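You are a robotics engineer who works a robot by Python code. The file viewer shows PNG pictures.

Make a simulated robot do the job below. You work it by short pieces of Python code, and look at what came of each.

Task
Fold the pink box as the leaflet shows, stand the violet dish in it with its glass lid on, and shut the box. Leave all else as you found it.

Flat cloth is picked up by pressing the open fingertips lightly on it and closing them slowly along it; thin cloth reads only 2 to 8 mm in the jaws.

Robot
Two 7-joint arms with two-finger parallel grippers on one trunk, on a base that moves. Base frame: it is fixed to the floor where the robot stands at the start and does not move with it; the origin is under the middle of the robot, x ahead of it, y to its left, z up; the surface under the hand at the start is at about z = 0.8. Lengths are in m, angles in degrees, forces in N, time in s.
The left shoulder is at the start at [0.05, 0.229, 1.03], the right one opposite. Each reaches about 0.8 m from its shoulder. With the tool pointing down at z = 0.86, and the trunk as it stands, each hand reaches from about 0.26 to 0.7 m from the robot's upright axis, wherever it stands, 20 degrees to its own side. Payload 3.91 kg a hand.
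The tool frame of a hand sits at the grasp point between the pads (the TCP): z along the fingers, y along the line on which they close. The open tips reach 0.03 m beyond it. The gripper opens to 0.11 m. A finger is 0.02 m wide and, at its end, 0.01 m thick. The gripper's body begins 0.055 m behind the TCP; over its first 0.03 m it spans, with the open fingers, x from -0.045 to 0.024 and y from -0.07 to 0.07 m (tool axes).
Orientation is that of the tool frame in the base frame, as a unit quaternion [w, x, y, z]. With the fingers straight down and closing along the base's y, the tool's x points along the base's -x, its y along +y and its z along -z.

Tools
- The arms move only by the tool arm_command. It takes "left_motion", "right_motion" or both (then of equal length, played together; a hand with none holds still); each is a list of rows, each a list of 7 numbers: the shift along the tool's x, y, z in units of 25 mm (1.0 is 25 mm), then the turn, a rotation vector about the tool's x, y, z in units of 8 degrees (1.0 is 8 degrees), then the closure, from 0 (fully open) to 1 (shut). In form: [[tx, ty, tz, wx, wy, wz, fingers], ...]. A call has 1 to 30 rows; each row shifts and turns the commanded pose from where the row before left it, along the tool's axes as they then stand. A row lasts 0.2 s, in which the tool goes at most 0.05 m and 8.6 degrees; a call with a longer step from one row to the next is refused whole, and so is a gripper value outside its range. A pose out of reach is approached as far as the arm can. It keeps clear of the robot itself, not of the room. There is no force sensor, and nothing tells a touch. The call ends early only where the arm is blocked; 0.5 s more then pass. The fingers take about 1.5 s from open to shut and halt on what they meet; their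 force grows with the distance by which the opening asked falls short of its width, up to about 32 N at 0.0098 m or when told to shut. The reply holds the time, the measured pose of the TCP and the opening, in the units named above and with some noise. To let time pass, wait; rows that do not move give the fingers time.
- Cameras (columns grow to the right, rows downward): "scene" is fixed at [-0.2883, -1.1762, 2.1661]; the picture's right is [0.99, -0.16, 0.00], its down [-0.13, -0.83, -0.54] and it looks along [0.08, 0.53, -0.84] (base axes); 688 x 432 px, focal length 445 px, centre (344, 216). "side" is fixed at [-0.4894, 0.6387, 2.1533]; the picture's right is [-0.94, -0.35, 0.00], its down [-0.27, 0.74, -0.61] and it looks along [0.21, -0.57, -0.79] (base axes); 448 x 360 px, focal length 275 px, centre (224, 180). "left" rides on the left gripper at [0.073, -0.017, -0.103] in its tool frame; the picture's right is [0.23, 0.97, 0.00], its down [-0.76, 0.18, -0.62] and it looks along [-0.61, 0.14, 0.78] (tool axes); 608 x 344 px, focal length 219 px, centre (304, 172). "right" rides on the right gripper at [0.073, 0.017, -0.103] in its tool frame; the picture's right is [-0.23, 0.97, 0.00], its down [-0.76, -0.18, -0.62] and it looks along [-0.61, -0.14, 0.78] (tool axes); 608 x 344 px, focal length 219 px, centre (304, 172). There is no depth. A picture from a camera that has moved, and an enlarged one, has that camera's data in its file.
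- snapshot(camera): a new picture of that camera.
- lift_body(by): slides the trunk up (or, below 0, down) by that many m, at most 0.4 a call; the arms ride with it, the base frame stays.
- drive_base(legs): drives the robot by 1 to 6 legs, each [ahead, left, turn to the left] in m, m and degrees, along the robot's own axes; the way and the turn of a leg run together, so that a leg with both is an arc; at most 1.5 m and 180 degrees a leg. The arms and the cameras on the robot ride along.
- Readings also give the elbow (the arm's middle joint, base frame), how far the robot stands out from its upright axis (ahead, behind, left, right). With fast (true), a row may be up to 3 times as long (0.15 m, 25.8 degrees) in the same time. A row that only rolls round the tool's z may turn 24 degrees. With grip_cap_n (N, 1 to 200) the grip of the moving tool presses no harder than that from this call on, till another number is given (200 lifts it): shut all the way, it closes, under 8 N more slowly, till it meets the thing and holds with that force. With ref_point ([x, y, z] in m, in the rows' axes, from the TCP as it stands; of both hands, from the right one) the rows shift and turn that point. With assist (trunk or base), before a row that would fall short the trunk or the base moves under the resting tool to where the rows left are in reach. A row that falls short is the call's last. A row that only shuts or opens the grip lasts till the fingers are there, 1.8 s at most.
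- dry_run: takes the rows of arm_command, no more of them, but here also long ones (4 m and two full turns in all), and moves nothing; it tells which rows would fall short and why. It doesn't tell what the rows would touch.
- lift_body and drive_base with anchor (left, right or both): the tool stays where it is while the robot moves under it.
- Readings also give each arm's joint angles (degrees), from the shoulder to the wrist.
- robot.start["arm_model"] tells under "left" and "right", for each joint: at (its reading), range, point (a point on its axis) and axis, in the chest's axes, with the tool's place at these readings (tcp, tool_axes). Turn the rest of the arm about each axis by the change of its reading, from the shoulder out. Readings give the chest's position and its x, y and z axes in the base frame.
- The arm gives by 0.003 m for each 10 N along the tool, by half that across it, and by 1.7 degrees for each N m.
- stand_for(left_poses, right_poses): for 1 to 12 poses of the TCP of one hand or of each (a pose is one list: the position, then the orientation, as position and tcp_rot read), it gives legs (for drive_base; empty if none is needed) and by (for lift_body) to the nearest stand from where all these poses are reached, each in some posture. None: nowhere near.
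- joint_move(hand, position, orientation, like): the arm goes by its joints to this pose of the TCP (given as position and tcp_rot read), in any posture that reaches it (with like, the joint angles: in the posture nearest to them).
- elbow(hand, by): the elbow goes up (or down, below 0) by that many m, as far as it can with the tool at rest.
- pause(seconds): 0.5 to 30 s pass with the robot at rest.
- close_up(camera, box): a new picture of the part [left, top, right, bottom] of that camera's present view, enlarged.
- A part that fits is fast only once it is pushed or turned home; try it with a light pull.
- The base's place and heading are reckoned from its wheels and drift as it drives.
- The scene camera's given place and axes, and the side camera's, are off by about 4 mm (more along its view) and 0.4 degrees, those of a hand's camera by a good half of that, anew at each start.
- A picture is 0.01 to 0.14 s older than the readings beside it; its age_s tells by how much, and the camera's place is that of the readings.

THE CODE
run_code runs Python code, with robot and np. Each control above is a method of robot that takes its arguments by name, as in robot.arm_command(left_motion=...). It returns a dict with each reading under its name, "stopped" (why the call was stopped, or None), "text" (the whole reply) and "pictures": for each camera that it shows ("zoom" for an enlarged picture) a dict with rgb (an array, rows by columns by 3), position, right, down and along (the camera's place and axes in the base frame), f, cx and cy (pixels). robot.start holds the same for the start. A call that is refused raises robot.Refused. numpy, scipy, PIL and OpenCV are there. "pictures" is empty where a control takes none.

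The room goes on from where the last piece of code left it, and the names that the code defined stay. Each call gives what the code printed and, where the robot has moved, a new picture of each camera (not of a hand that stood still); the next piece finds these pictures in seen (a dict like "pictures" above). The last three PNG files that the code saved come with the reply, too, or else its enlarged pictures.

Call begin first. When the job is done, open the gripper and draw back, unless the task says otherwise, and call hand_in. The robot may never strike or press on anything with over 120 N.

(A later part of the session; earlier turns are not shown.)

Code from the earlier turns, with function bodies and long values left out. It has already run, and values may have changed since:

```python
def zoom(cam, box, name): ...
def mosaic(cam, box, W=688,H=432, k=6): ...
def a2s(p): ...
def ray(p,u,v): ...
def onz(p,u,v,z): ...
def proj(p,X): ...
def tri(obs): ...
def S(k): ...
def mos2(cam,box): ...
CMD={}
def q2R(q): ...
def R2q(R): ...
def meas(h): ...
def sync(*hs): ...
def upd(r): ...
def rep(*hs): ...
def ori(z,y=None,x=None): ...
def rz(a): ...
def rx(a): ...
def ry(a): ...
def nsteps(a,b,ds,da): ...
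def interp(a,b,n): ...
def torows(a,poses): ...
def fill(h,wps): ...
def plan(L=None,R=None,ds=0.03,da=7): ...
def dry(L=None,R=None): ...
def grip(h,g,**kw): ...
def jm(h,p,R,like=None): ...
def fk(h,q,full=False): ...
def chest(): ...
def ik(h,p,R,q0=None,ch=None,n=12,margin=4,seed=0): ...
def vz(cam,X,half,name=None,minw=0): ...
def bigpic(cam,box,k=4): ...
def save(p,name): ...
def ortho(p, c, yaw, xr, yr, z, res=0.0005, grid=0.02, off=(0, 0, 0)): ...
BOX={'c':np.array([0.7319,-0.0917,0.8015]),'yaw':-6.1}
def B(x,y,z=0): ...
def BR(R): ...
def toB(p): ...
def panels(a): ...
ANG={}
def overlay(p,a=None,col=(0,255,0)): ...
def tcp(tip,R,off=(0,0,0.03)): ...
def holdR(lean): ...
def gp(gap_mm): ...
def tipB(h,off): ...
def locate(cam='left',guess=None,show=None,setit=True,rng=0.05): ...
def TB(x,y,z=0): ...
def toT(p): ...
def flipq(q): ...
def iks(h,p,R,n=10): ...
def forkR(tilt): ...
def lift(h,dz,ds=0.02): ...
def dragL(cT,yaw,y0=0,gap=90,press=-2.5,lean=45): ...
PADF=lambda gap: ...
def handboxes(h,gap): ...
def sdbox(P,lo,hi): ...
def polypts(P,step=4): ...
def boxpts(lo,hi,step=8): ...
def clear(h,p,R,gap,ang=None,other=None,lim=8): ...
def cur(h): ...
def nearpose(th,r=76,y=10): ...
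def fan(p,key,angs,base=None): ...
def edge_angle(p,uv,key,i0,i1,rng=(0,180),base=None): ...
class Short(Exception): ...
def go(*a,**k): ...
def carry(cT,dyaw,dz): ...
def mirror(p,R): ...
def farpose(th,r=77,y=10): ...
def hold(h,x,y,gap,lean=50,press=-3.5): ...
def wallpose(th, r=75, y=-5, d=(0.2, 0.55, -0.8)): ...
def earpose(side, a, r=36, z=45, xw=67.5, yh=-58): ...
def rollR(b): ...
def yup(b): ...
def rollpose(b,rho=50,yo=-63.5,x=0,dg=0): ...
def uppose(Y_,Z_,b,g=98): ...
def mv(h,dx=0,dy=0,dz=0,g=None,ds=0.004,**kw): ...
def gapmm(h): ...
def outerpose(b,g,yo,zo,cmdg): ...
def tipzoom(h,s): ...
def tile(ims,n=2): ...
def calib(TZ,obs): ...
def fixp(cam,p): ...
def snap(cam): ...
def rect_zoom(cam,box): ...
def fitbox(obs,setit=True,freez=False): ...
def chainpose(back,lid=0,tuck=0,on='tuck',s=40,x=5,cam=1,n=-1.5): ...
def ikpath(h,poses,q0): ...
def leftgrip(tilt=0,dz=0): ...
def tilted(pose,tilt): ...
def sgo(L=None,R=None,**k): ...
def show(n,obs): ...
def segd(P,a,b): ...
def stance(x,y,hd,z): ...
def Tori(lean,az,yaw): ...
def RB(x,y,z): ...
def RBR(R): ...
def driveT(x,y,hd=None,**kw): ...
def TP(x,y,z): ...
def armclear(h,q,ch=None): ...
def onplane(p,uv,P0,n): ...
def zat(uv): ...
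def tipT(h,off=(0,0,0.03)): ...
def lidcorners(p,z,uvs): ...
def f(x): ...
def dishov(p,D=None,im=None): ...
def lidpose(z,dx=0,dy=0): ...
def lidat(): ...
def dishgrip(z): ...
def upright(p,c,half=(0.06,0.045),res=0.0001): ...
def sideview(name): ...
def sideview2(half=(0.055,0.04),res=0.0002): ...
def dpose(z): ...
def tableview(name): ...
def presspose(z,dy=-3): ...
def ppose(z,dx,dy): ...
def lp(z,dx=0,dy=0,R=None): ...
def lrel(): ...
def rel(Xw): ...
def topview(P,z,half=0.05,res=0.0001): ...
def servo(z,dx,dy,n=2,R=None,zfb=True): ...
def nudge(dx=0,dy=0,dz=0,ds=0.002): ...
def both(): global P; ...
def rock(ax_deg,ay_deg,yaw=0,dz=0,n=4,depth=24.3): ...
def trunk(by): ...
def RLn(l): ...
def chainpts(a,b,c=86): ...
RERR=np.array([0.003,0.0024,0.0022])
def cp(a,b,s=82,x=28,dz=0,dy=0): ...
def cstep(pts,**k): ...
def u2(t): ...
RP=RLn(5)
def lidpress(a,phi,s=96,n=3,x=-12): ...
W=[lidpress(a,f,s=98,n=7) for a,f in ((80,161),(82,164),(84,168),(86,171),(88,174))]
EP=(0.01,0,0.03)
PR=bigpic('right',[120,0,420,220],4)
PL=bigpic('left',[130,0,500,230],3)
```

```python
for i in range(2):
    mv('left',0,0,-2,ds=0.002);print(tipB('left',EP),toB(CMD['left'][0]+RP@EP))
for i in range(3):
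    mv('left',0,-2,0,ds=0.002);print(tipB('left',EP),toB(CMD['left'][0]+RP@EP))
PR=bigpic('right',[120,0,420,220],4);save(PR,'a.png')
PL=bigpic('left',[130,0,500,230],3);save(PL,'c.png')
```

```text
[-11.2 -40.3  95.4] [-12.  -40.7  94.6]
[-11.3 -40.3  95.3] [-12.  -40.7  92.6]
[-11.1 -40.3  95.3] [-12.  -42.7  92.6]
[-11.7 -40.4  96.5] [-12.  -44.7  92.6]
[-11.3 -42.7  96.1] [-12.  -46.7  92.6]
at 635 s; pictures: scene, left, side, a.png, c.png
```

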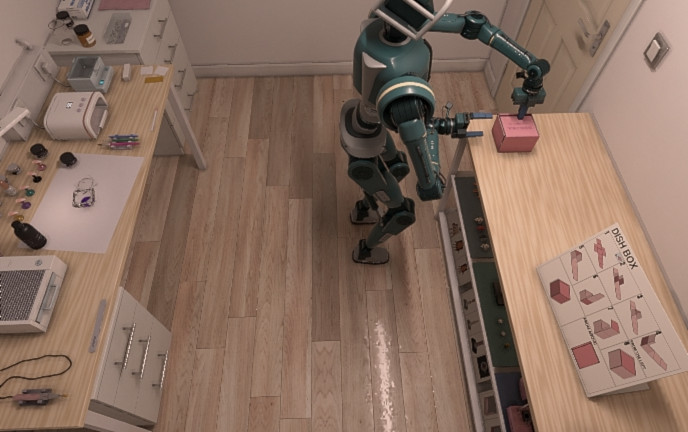

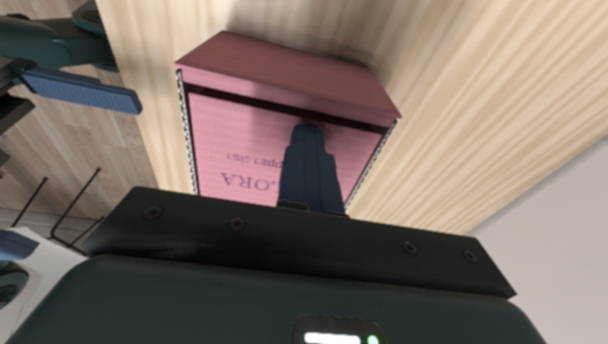

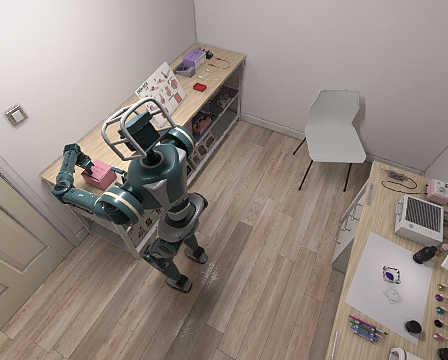

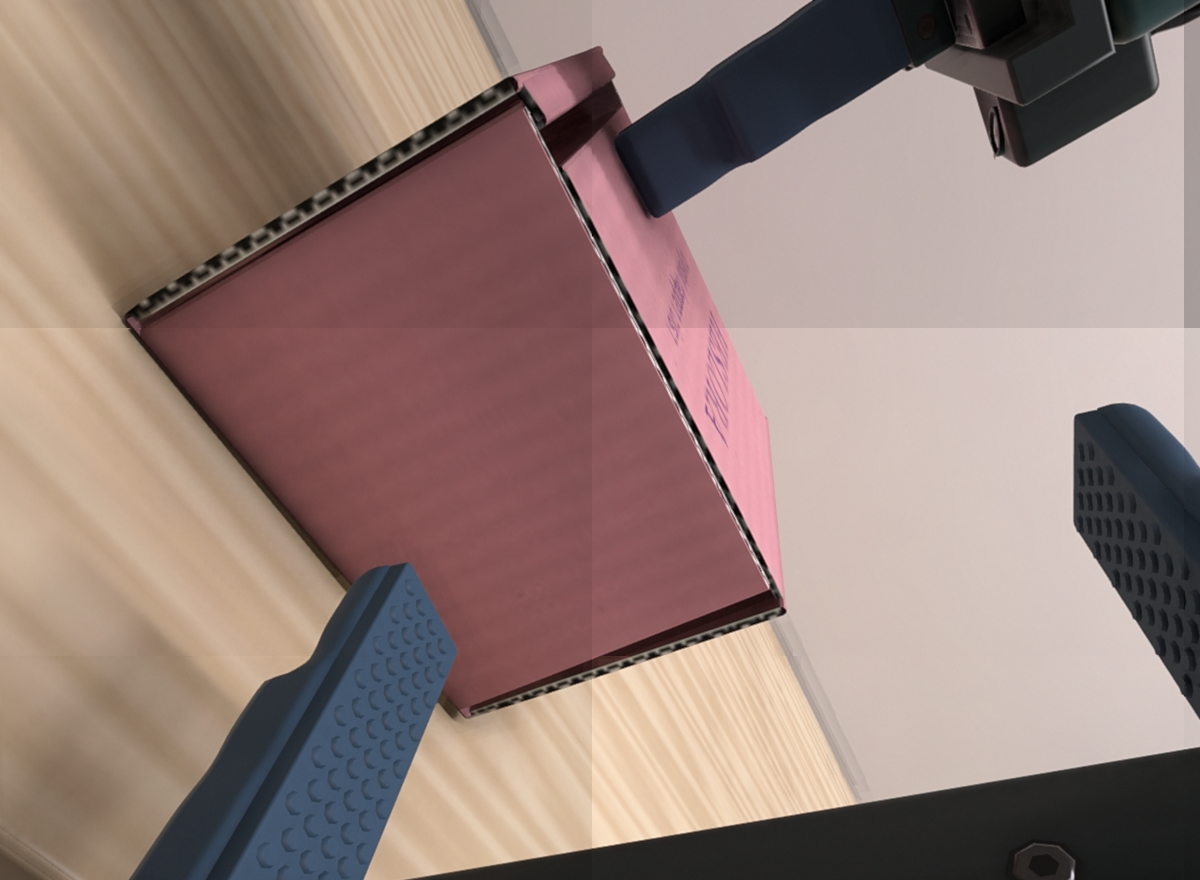

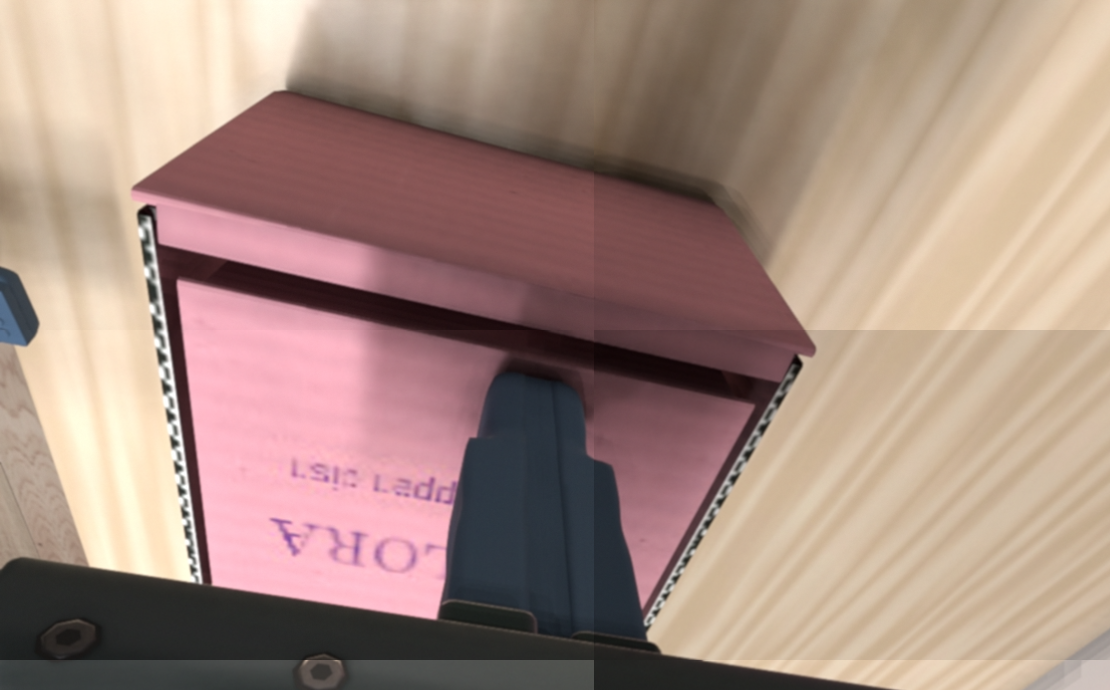

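```python
mv('left',0,3,0,ds=0.002);mv('left',0,3,0,ds=0.002);print(tipB('left',EP))
mv('left',0,0,6,ds=0.002);print(tipB('left',EP))
mv('left',0,0,7,ds=0.002);print(tipB('left',EP));robot.pause(seconds=1)
PR=bigpic('right',[120,0,420,220],4);save(PR,'a.png')
PL=bigpic('left',[130,0,500,230],3);save(PL,'c.png')
```

```text
[-11.8 -40.4  95.4]
[-11.9 -39.3  97.6]
[-12.8 -38.6 105.4]
at 640 s; pictures: scene, left, side, a.png, c.png
```

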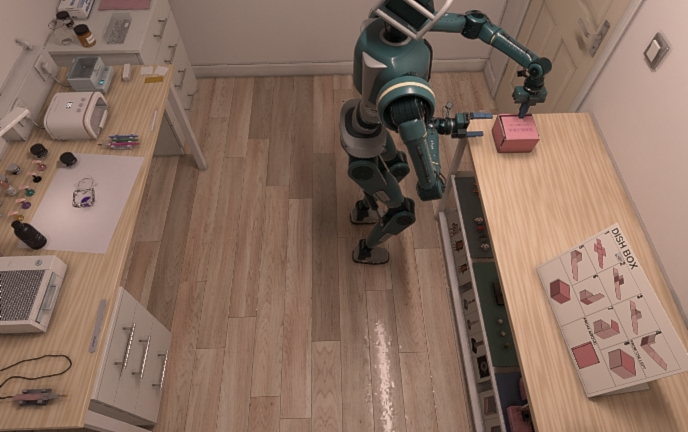

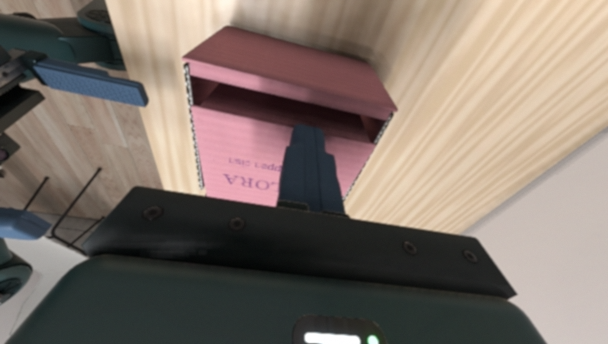

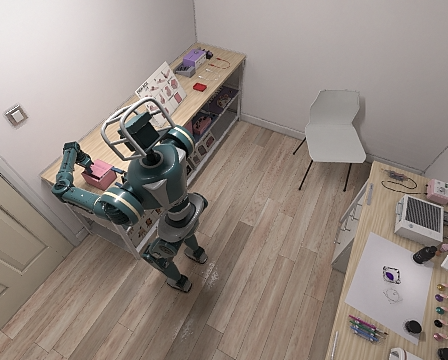

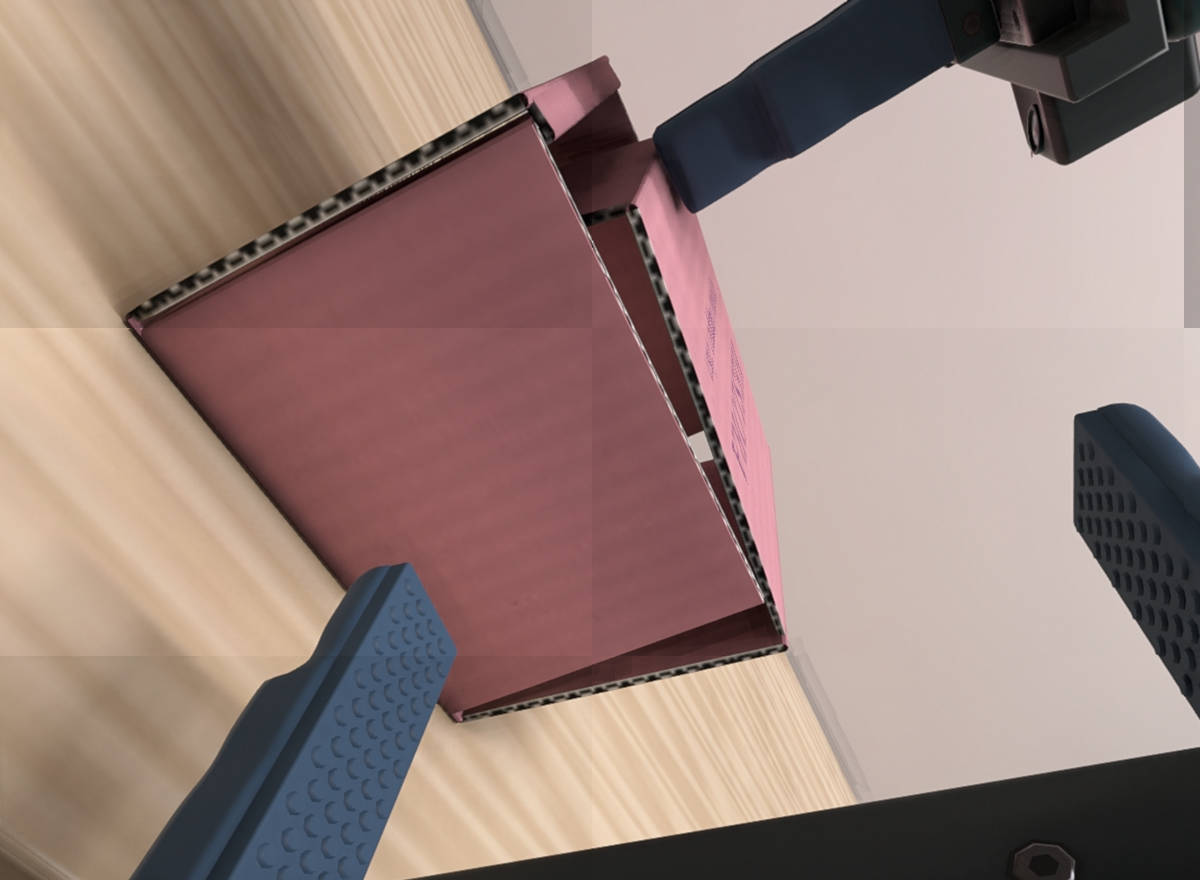

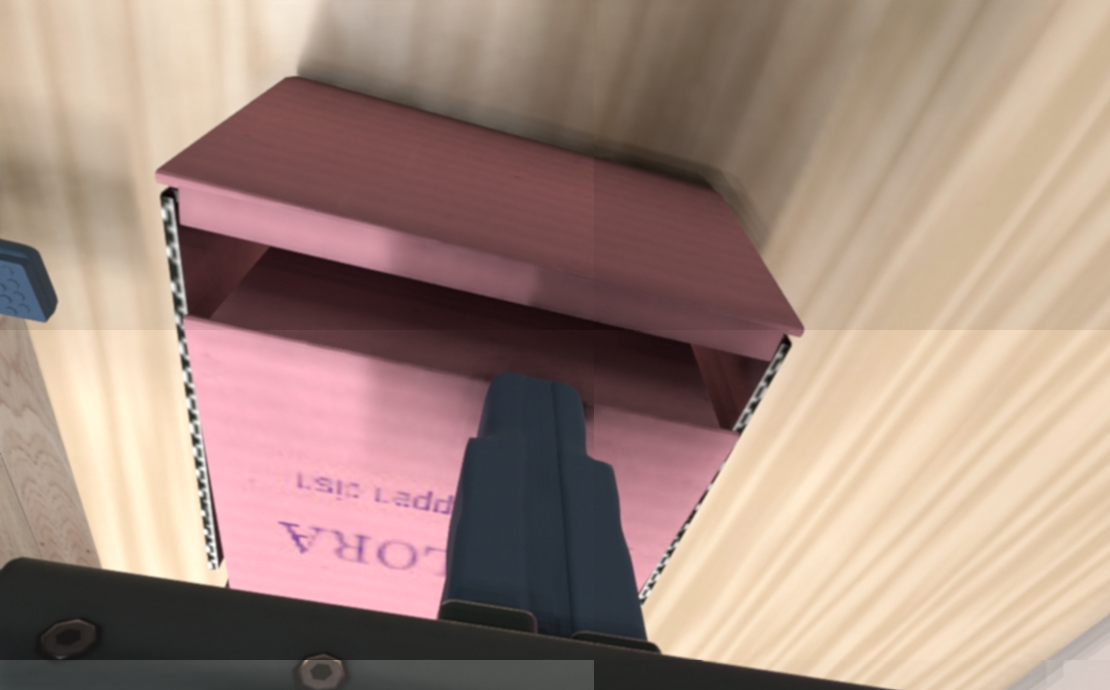

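```python
def onX(P,u,v,x):
    o,d=ray(P,u,v);n=rz(BOX['yaw'])@[1,0,0];t=((B(x,0,0)-o)@n)/(d@n);return toB(o+t*d)
print('cam',toB(PR['position']))
for n,(u,v),x in (('front outer top',(521,96),67),('front outer bottom',(126,320),67),('side front top',(533,120),66),('side front bottom',(142,331),67),('strip inner edge',(552,138),63),('lid front top (shut)',(570,184),62),('side back top',(763,603),66),('back top outer(shut)',(779,626),67),('back bottom outer',(458,722),67),('side back bottom',(456,712),67),('NOW lid front top',(635,206),62),('NOW back top outer',(788,648),67)):
    print(n,onX(PR,u,v,x))
Lf=bigpic('scene',[535,215,688,400],6);save(Lf,'a.png')
```

```text
cam [257.2 -60.5 136.9]
front outer top [ 67.  -61.3  95.9]
front outer bottom [ 67.  -60.2   0. ]
side front top [ 66.  -57.2  95.8]
side front bottom [ 67.  -57.2   1.4]
strip inner edge [ 63.  -53.3  96.9]
lid front top (shut) [ 62.  -45.2  96. ]
side back top [66.  57.3 95.1]
back top outer(shut) [67.  65.  96.5]
back bottom outer [67.  59.8 -0.1]
side back bottom [67.  56.4  1.6]
NOW lid front top [ 62.  -36.9 106. ]
NOW back top outer [67.  72.7 96.2]
at 640 s; pictures: a.png
```

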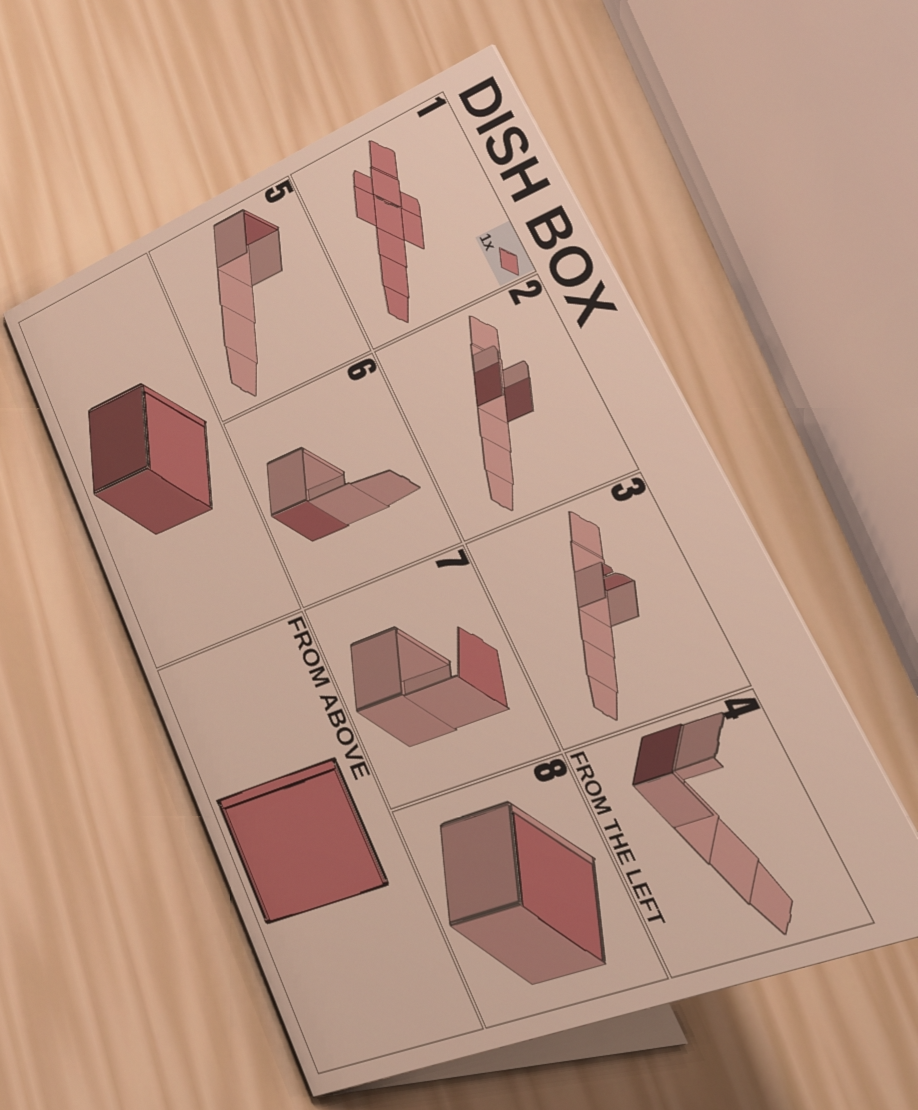

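```python
mv('left',3,-2.5,-9,ds=0.002);print(tipB('left',EP),toB(CMD['left'][0]+RP@EP))
nin=np.array([0,-1,-1])/2**.5
RK=BR(ori(np.array([-1,0,0])*np.cos(np.radians(13))+nin*np.sin(np.radians(13)),x=(0,-1,1)))
KO=(0,-0.017,0.010)
def kp(d,x=15,dy=0): return tcp(B(*(np.array([x,65+dy,96.5])+nin*d)),RK,off=KO)-RERR,RK
ANG.update(back=87,lid=93,tuck=87)
for d in (-20,-8,0,5): print(d,clear('right',kp(d)[0]+RERR,RK,0,None,(*CMD['left'][:2],0),lim=12))
PR=bigpic('right',[120,0,420,220],4);save(PR,'a.png')
sgo(R=[(kp(-25,x=125)[0],RK,1)],ds=0.02,da=5)
sgo(R=[kp(-25,x=60),kp(-12)],ds=0.012)
print(tipB('right',KO));rep()
PR=bigpic('right',[120,0,420,220],4);save(overlay(PR),'b.png')
PL=bigpic('left',[130,0,500,230],3);save(PL,'c.png')
```

```text
[ -8.6 -42.9  95.9] [ -9.  -43.2  96.6]
-20 []
-8 ['back:fm1=10', 'lid:fm1=9']
0 ['back:fm1=2', 'lid:fm1=2']
5 ['far:fm2=10', 'back:fm1=-2', 'lid:fm1=-3']
[ 16.5  75.6 105.2]
left p [ 0.5821 -0.0325  0.9287] err mm [-1.  -0.2 -0.4] rot err [-0.  -0.1 -0.2] z [-0.01 -0.09 -1.  ] y [ 0.99 -0.11  0.  ] gap 0.0 q [82.3, 7.4, -91.3, 60.0, 87.6, -80.2, -37.7]
right p [ 0.5385 -0.153   0.9202] err mm [1.2 0.5 2.4] rot err [-0.1 -0.3  0. ] z [ 0.99  0.05 -0.15] y [ 0.15 -0.71  0.69] gap 0.0 q [30.8, 38.2, -66.5, 109.5, -37.7, -53.3, -137.9]
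t 645.6 base [0.0303, 0.0194, -6.0] chest [0.0307, 0.0186, 1.191] out [0.609, 0.295, 0.312, 0.474]
at 646 s; pictures: scene, right, left, side, a.png, b.png, c.png
```

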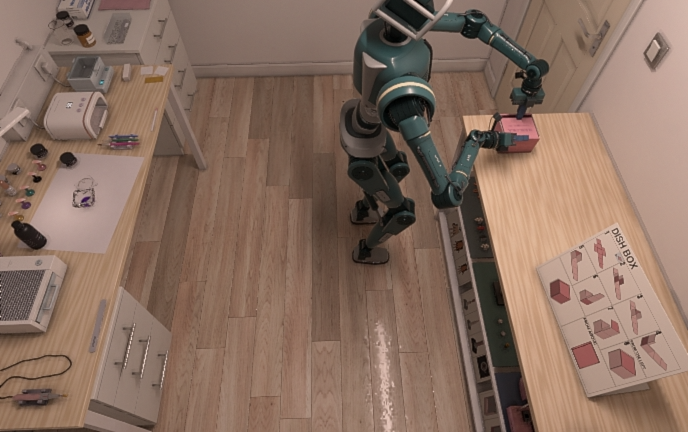

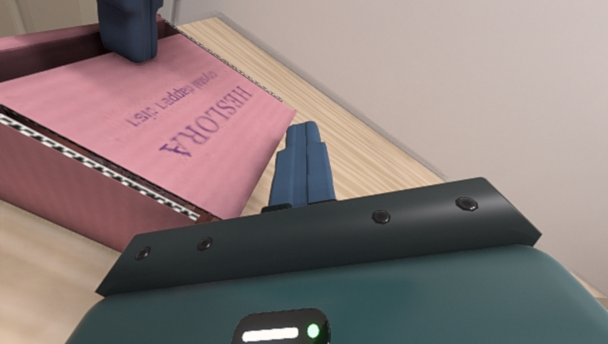

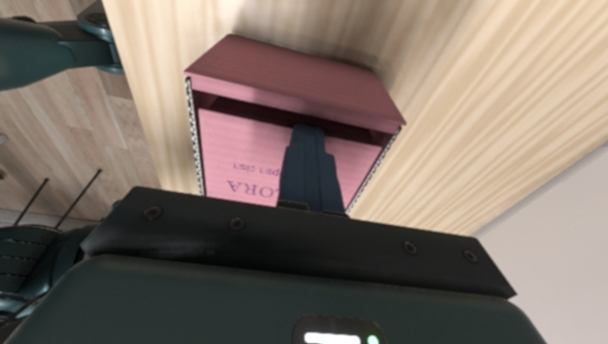

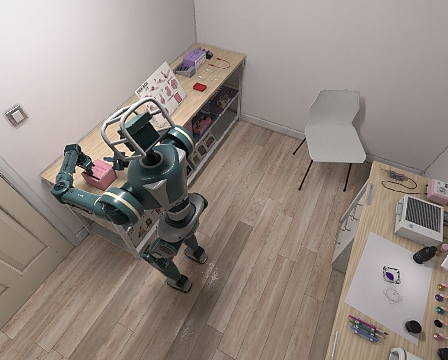

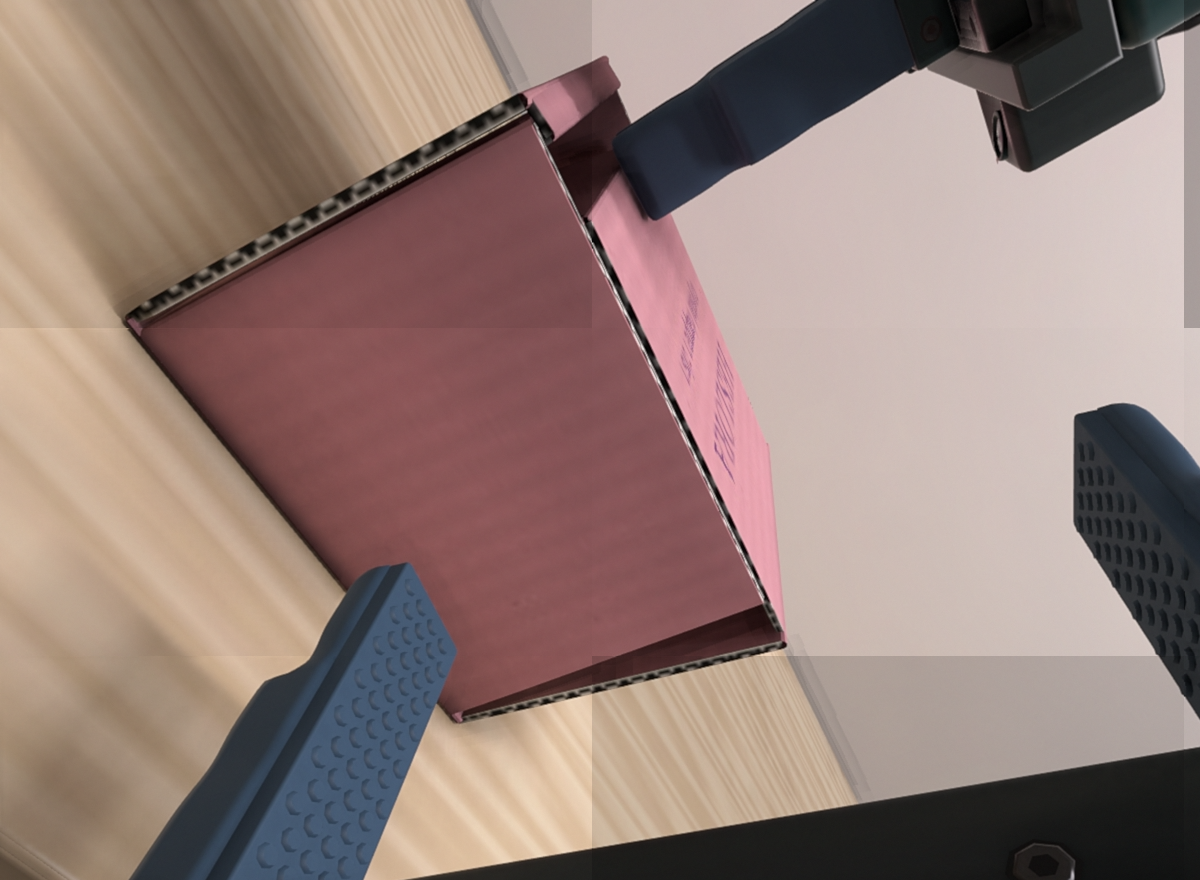

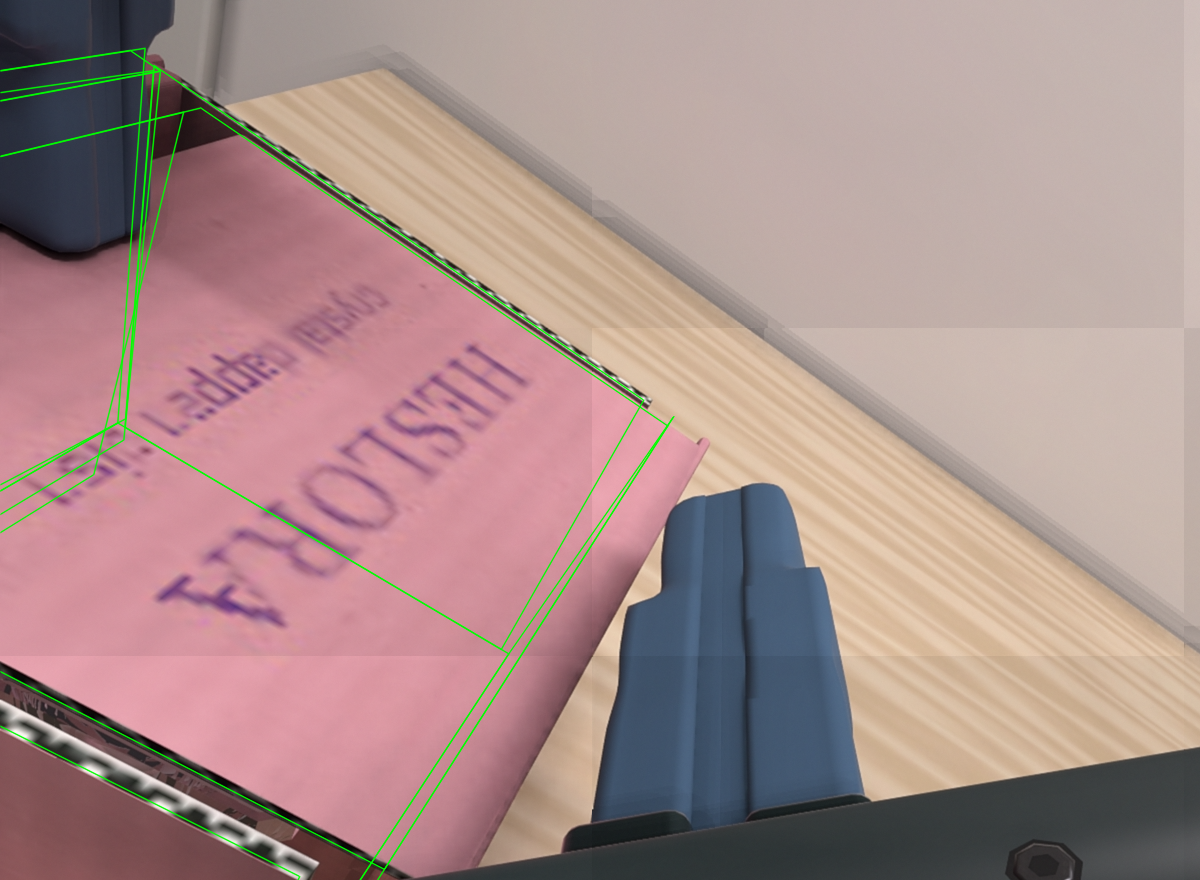

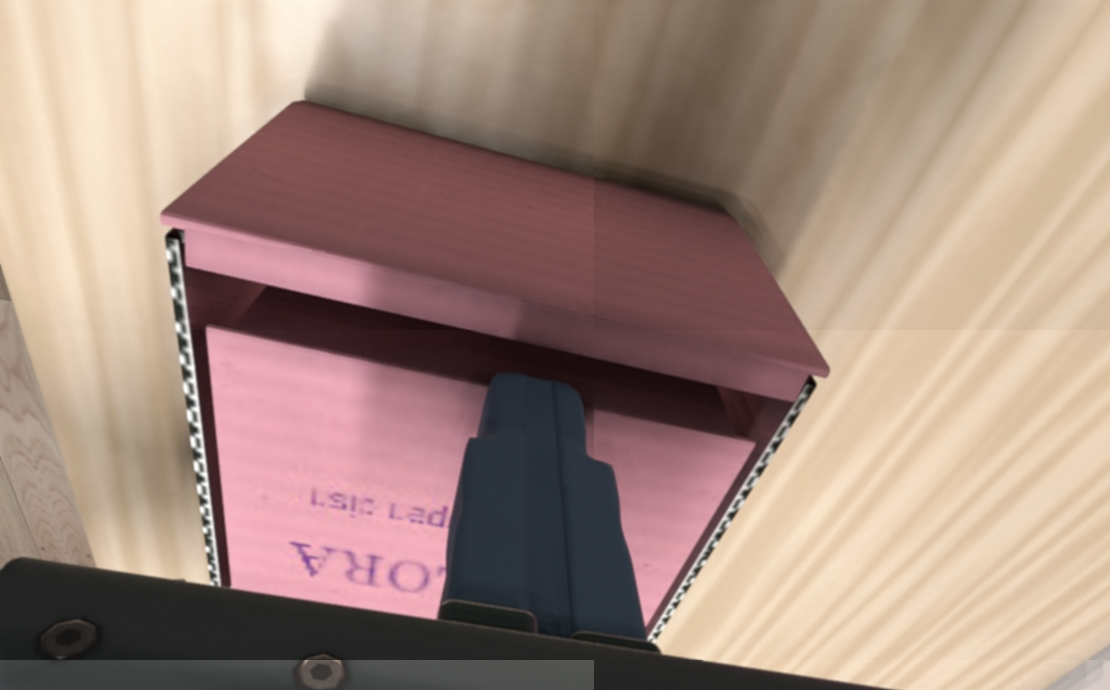

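```python
mv('left',0,0,1,ds=0.002)
def kstep(d,dy):
    go(R=[kp(d,dy=dy)],ds=0.002);print((d,dy),'R',tipB('right',KO),'cmd',toB(kp(d,dy=dy)[0]+RERR+RK@KO),'L',tipB('left',EP))
def gapview(name):
    global PL
    PL=bigpic('left',[170,20,420,200],4);save(PL,name)
kstep(-3,6.5);kstep(1,6.5);kstep(1,3);kstep(1,0);gapview('a.png');kstep(1,-3);kstep(1,-6);gapview('b.png')
PR=bigpic('right',[0,0,360,240],3);save(PR,'c.png')
```

```text
(-3, 6.5) R [17.7 74.  98. ] cmd [15.  73.6 98.6] L [ -7.8 -43.5  95.9]
(1, 6.5) R [17.9 70.3 95.7] cmd [15.  70.8 95.8] L [ -7.8 -43.5  95.9]
(1, 3) R [18.1 67.6 95.9] cmd [15.  67.3 95.8] L [ -7.8 -43.4  95.8]
(1, 0) R [17.1 64.6 95.2] cmd [15.  64.3 95.8] L [ -7.7 -43.3  95.8]
(1, -3) R [15.2 62.2 95.6] cmd [15.  61.3 95.8] L [ -7.7 -43.4  95.8]
(1, -6) R [15.8 58.7 95.6] cmd [15.  58.3 95.8] L [ -7.6 -43.3  96. ]
at 651 s; pictures: scene, right, side, a.png, b.png, c.png
```

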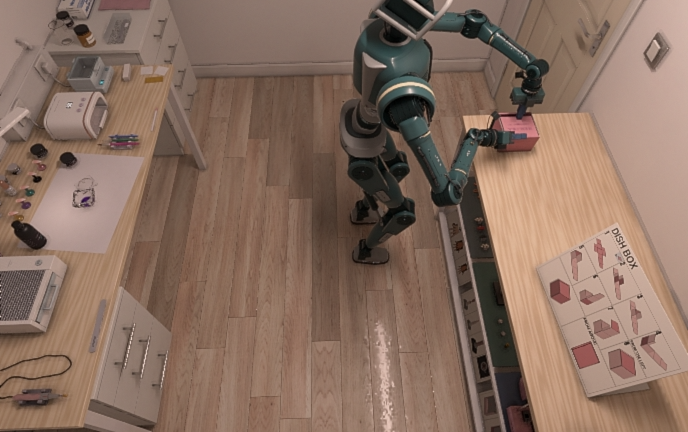

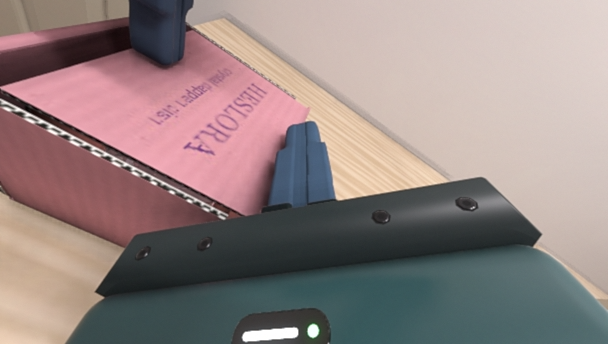

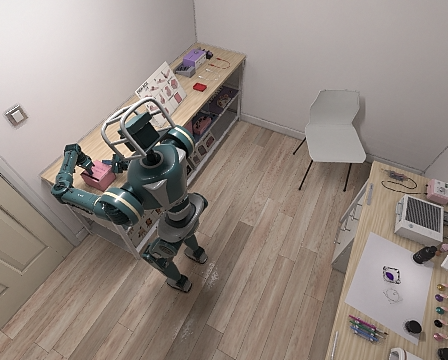

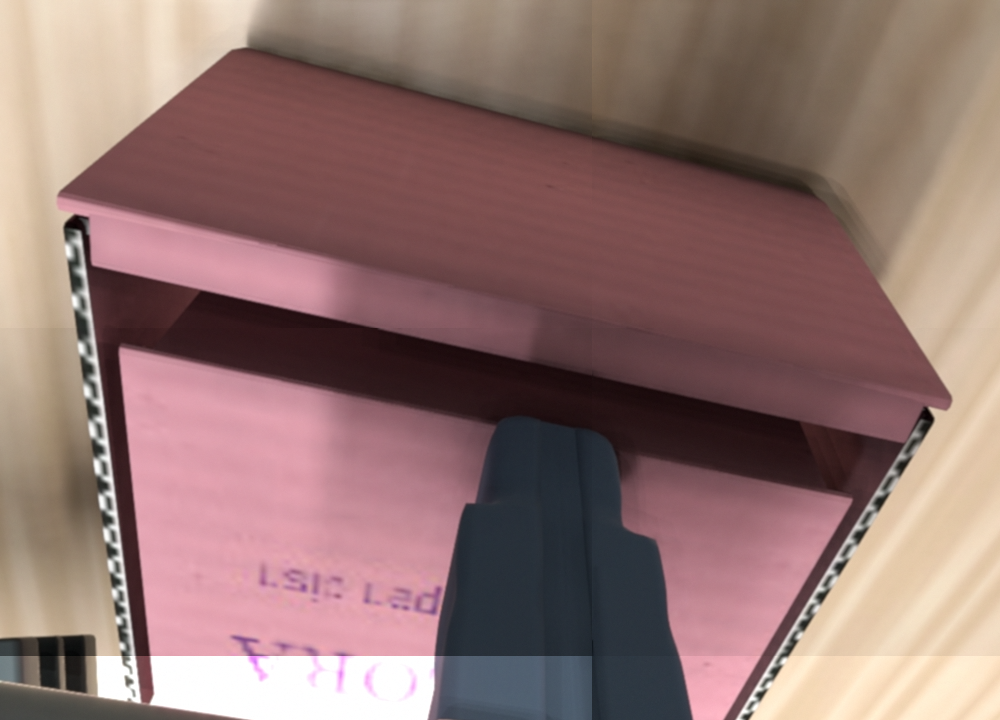

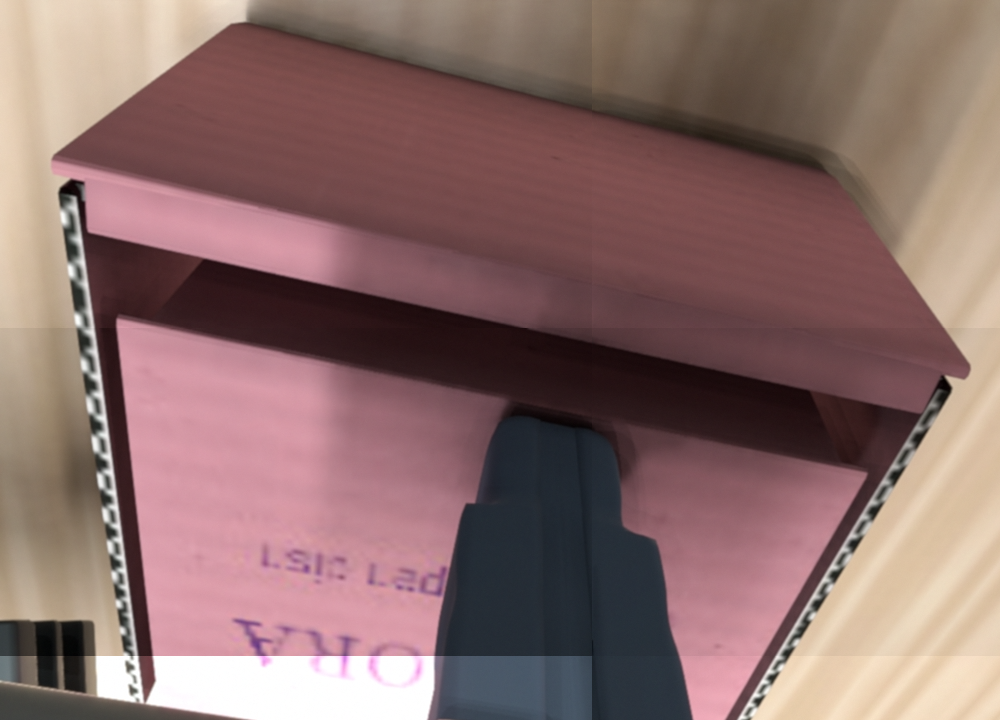

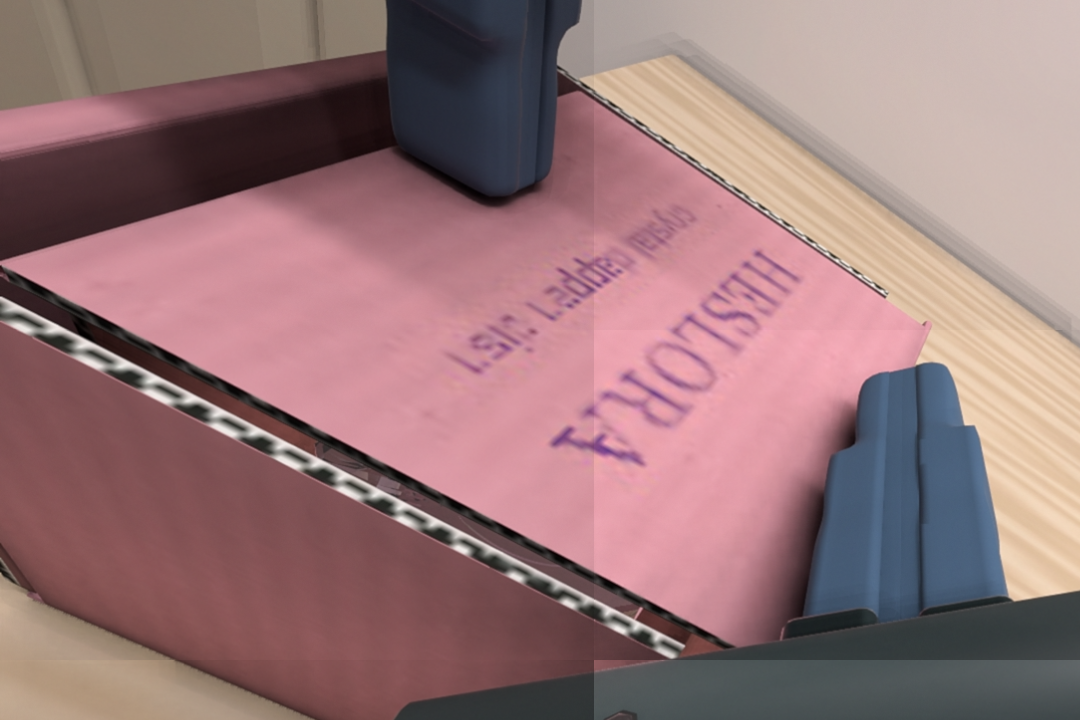

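```python
def bothmv(dyl,dzl,dyr,dzr):
    d=lambda y,z:B(0,y,z)-B(0,0,0)
    go(L=[(CMD['left'][0]+d(dyl,dzl),)],R=[(CMD['right'][0]+d(dyr,dzr),)],ds=0.002)
    print('R',tipB('right',KO),'cmd',toB(CMD['right'][0]+RERR+RK@KO),'L',tipB('left',EP),'cmd',toB(CMD['left'][0]+RP@EP))
bothmv(0,-7.5,0,-1.5)
bothmv(-3,0,-3,0);bothmv(-2,0,-2,0);gapview('a.png')
bothmv(-2,0,-2,0);bothmv(-2,0,-2,0);gapview('b.png')
PR=bigpic('right',[0,0,360,240],3);save(PR,'c.png')
```

```text
R [15.8 58.7 95.6] cmd [15.  58.3 94.3] L [ -6.8 -42.5  95.3] cmd [ -9.  -43.2  90.1]
R [15.9 58.3 95.4] cmd [15.  55.3 94.3] L [ -6.9 -42.7  95.3] cmd [ -9.  -46.2  90.1]
R [16.3 57.4 96.8] cmd [15.  53.3 94.3] L [ -8.1 -44.   95.1] cmd [ -9.  -48.2  90.1]
R [16.3 54.  95.6] cmd [15.  51.3 94.3] L [ -8.3 -44.5  94.4] cmd [ -9.  -50.2  90.1]
R [16.3 54.  95.7] cmd [15.  49.3 94.3] L [ -8.7 -48.8  94.9] cmd [ -9.  -52.2  90.1]
at 654 s; pictures: scene, right, left, side, a.png, b.png, c.png
```

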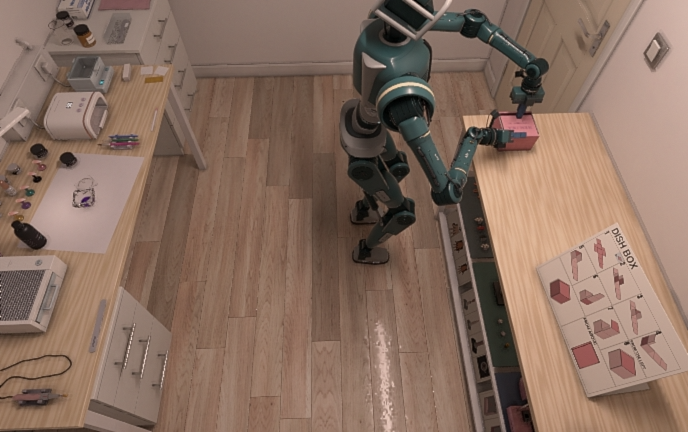

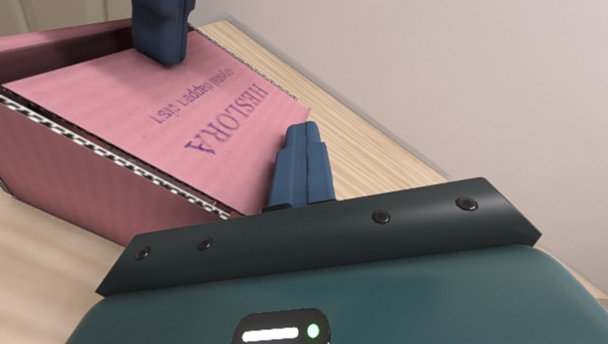

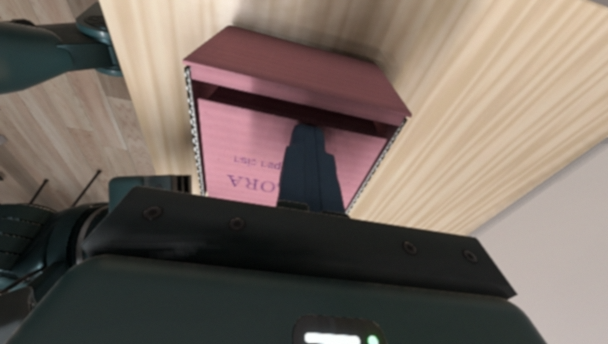

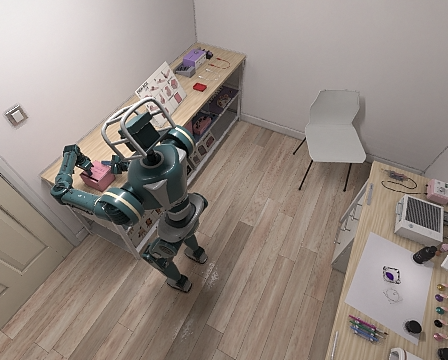

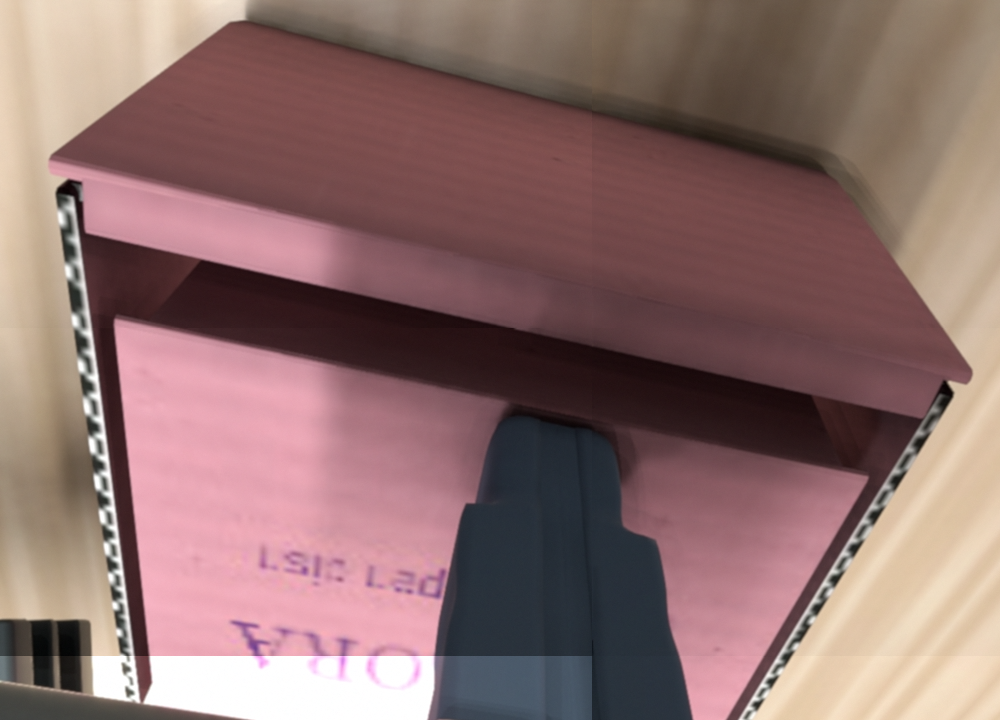

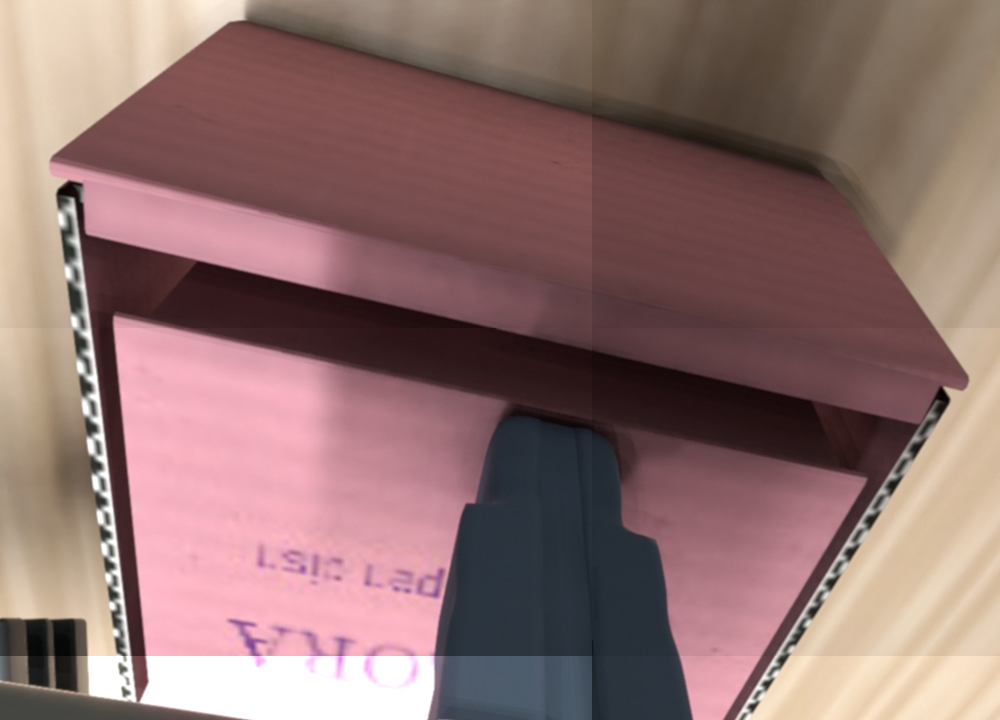

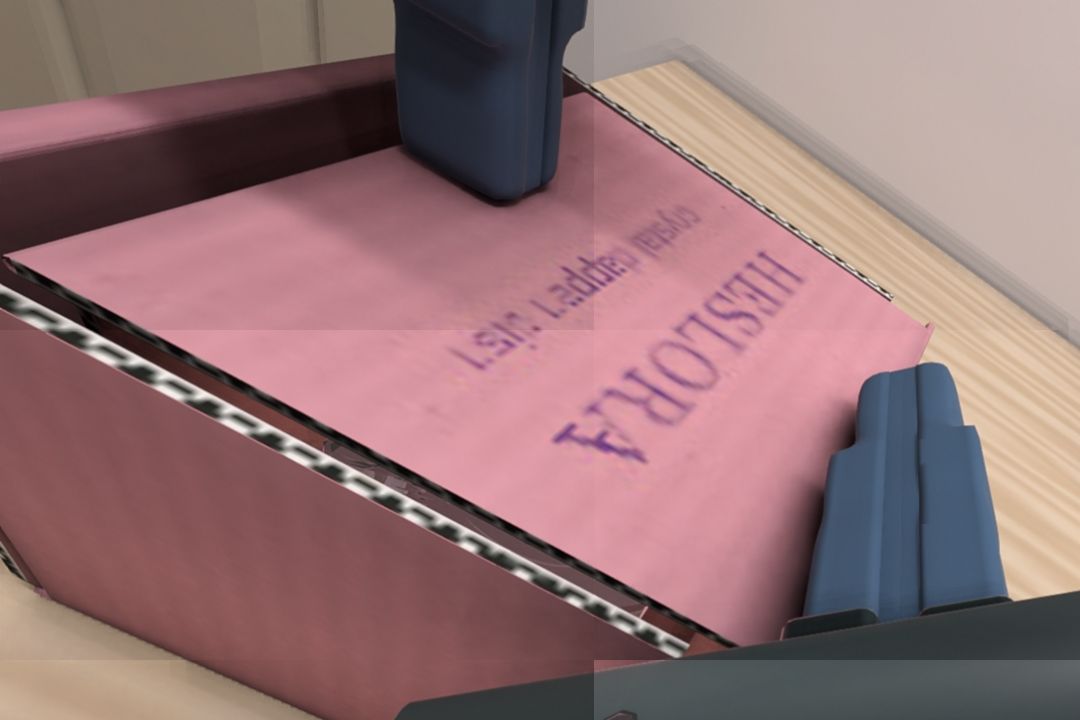

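```python
bothmv(3,5.5,10,5)
gapview('a.png')
PR=bigpic('right',[0,0,360,240],3);save(PR,'b.png')
```

```text
R [16.1 60.4 99.8] cmd [15.  59.3 99.3] L [ -8.7 -48.7  95.1] cmd [ -9.  -49.2  95.6]
at 655 s; pictures: scene, right, side, a.png, b.png
```

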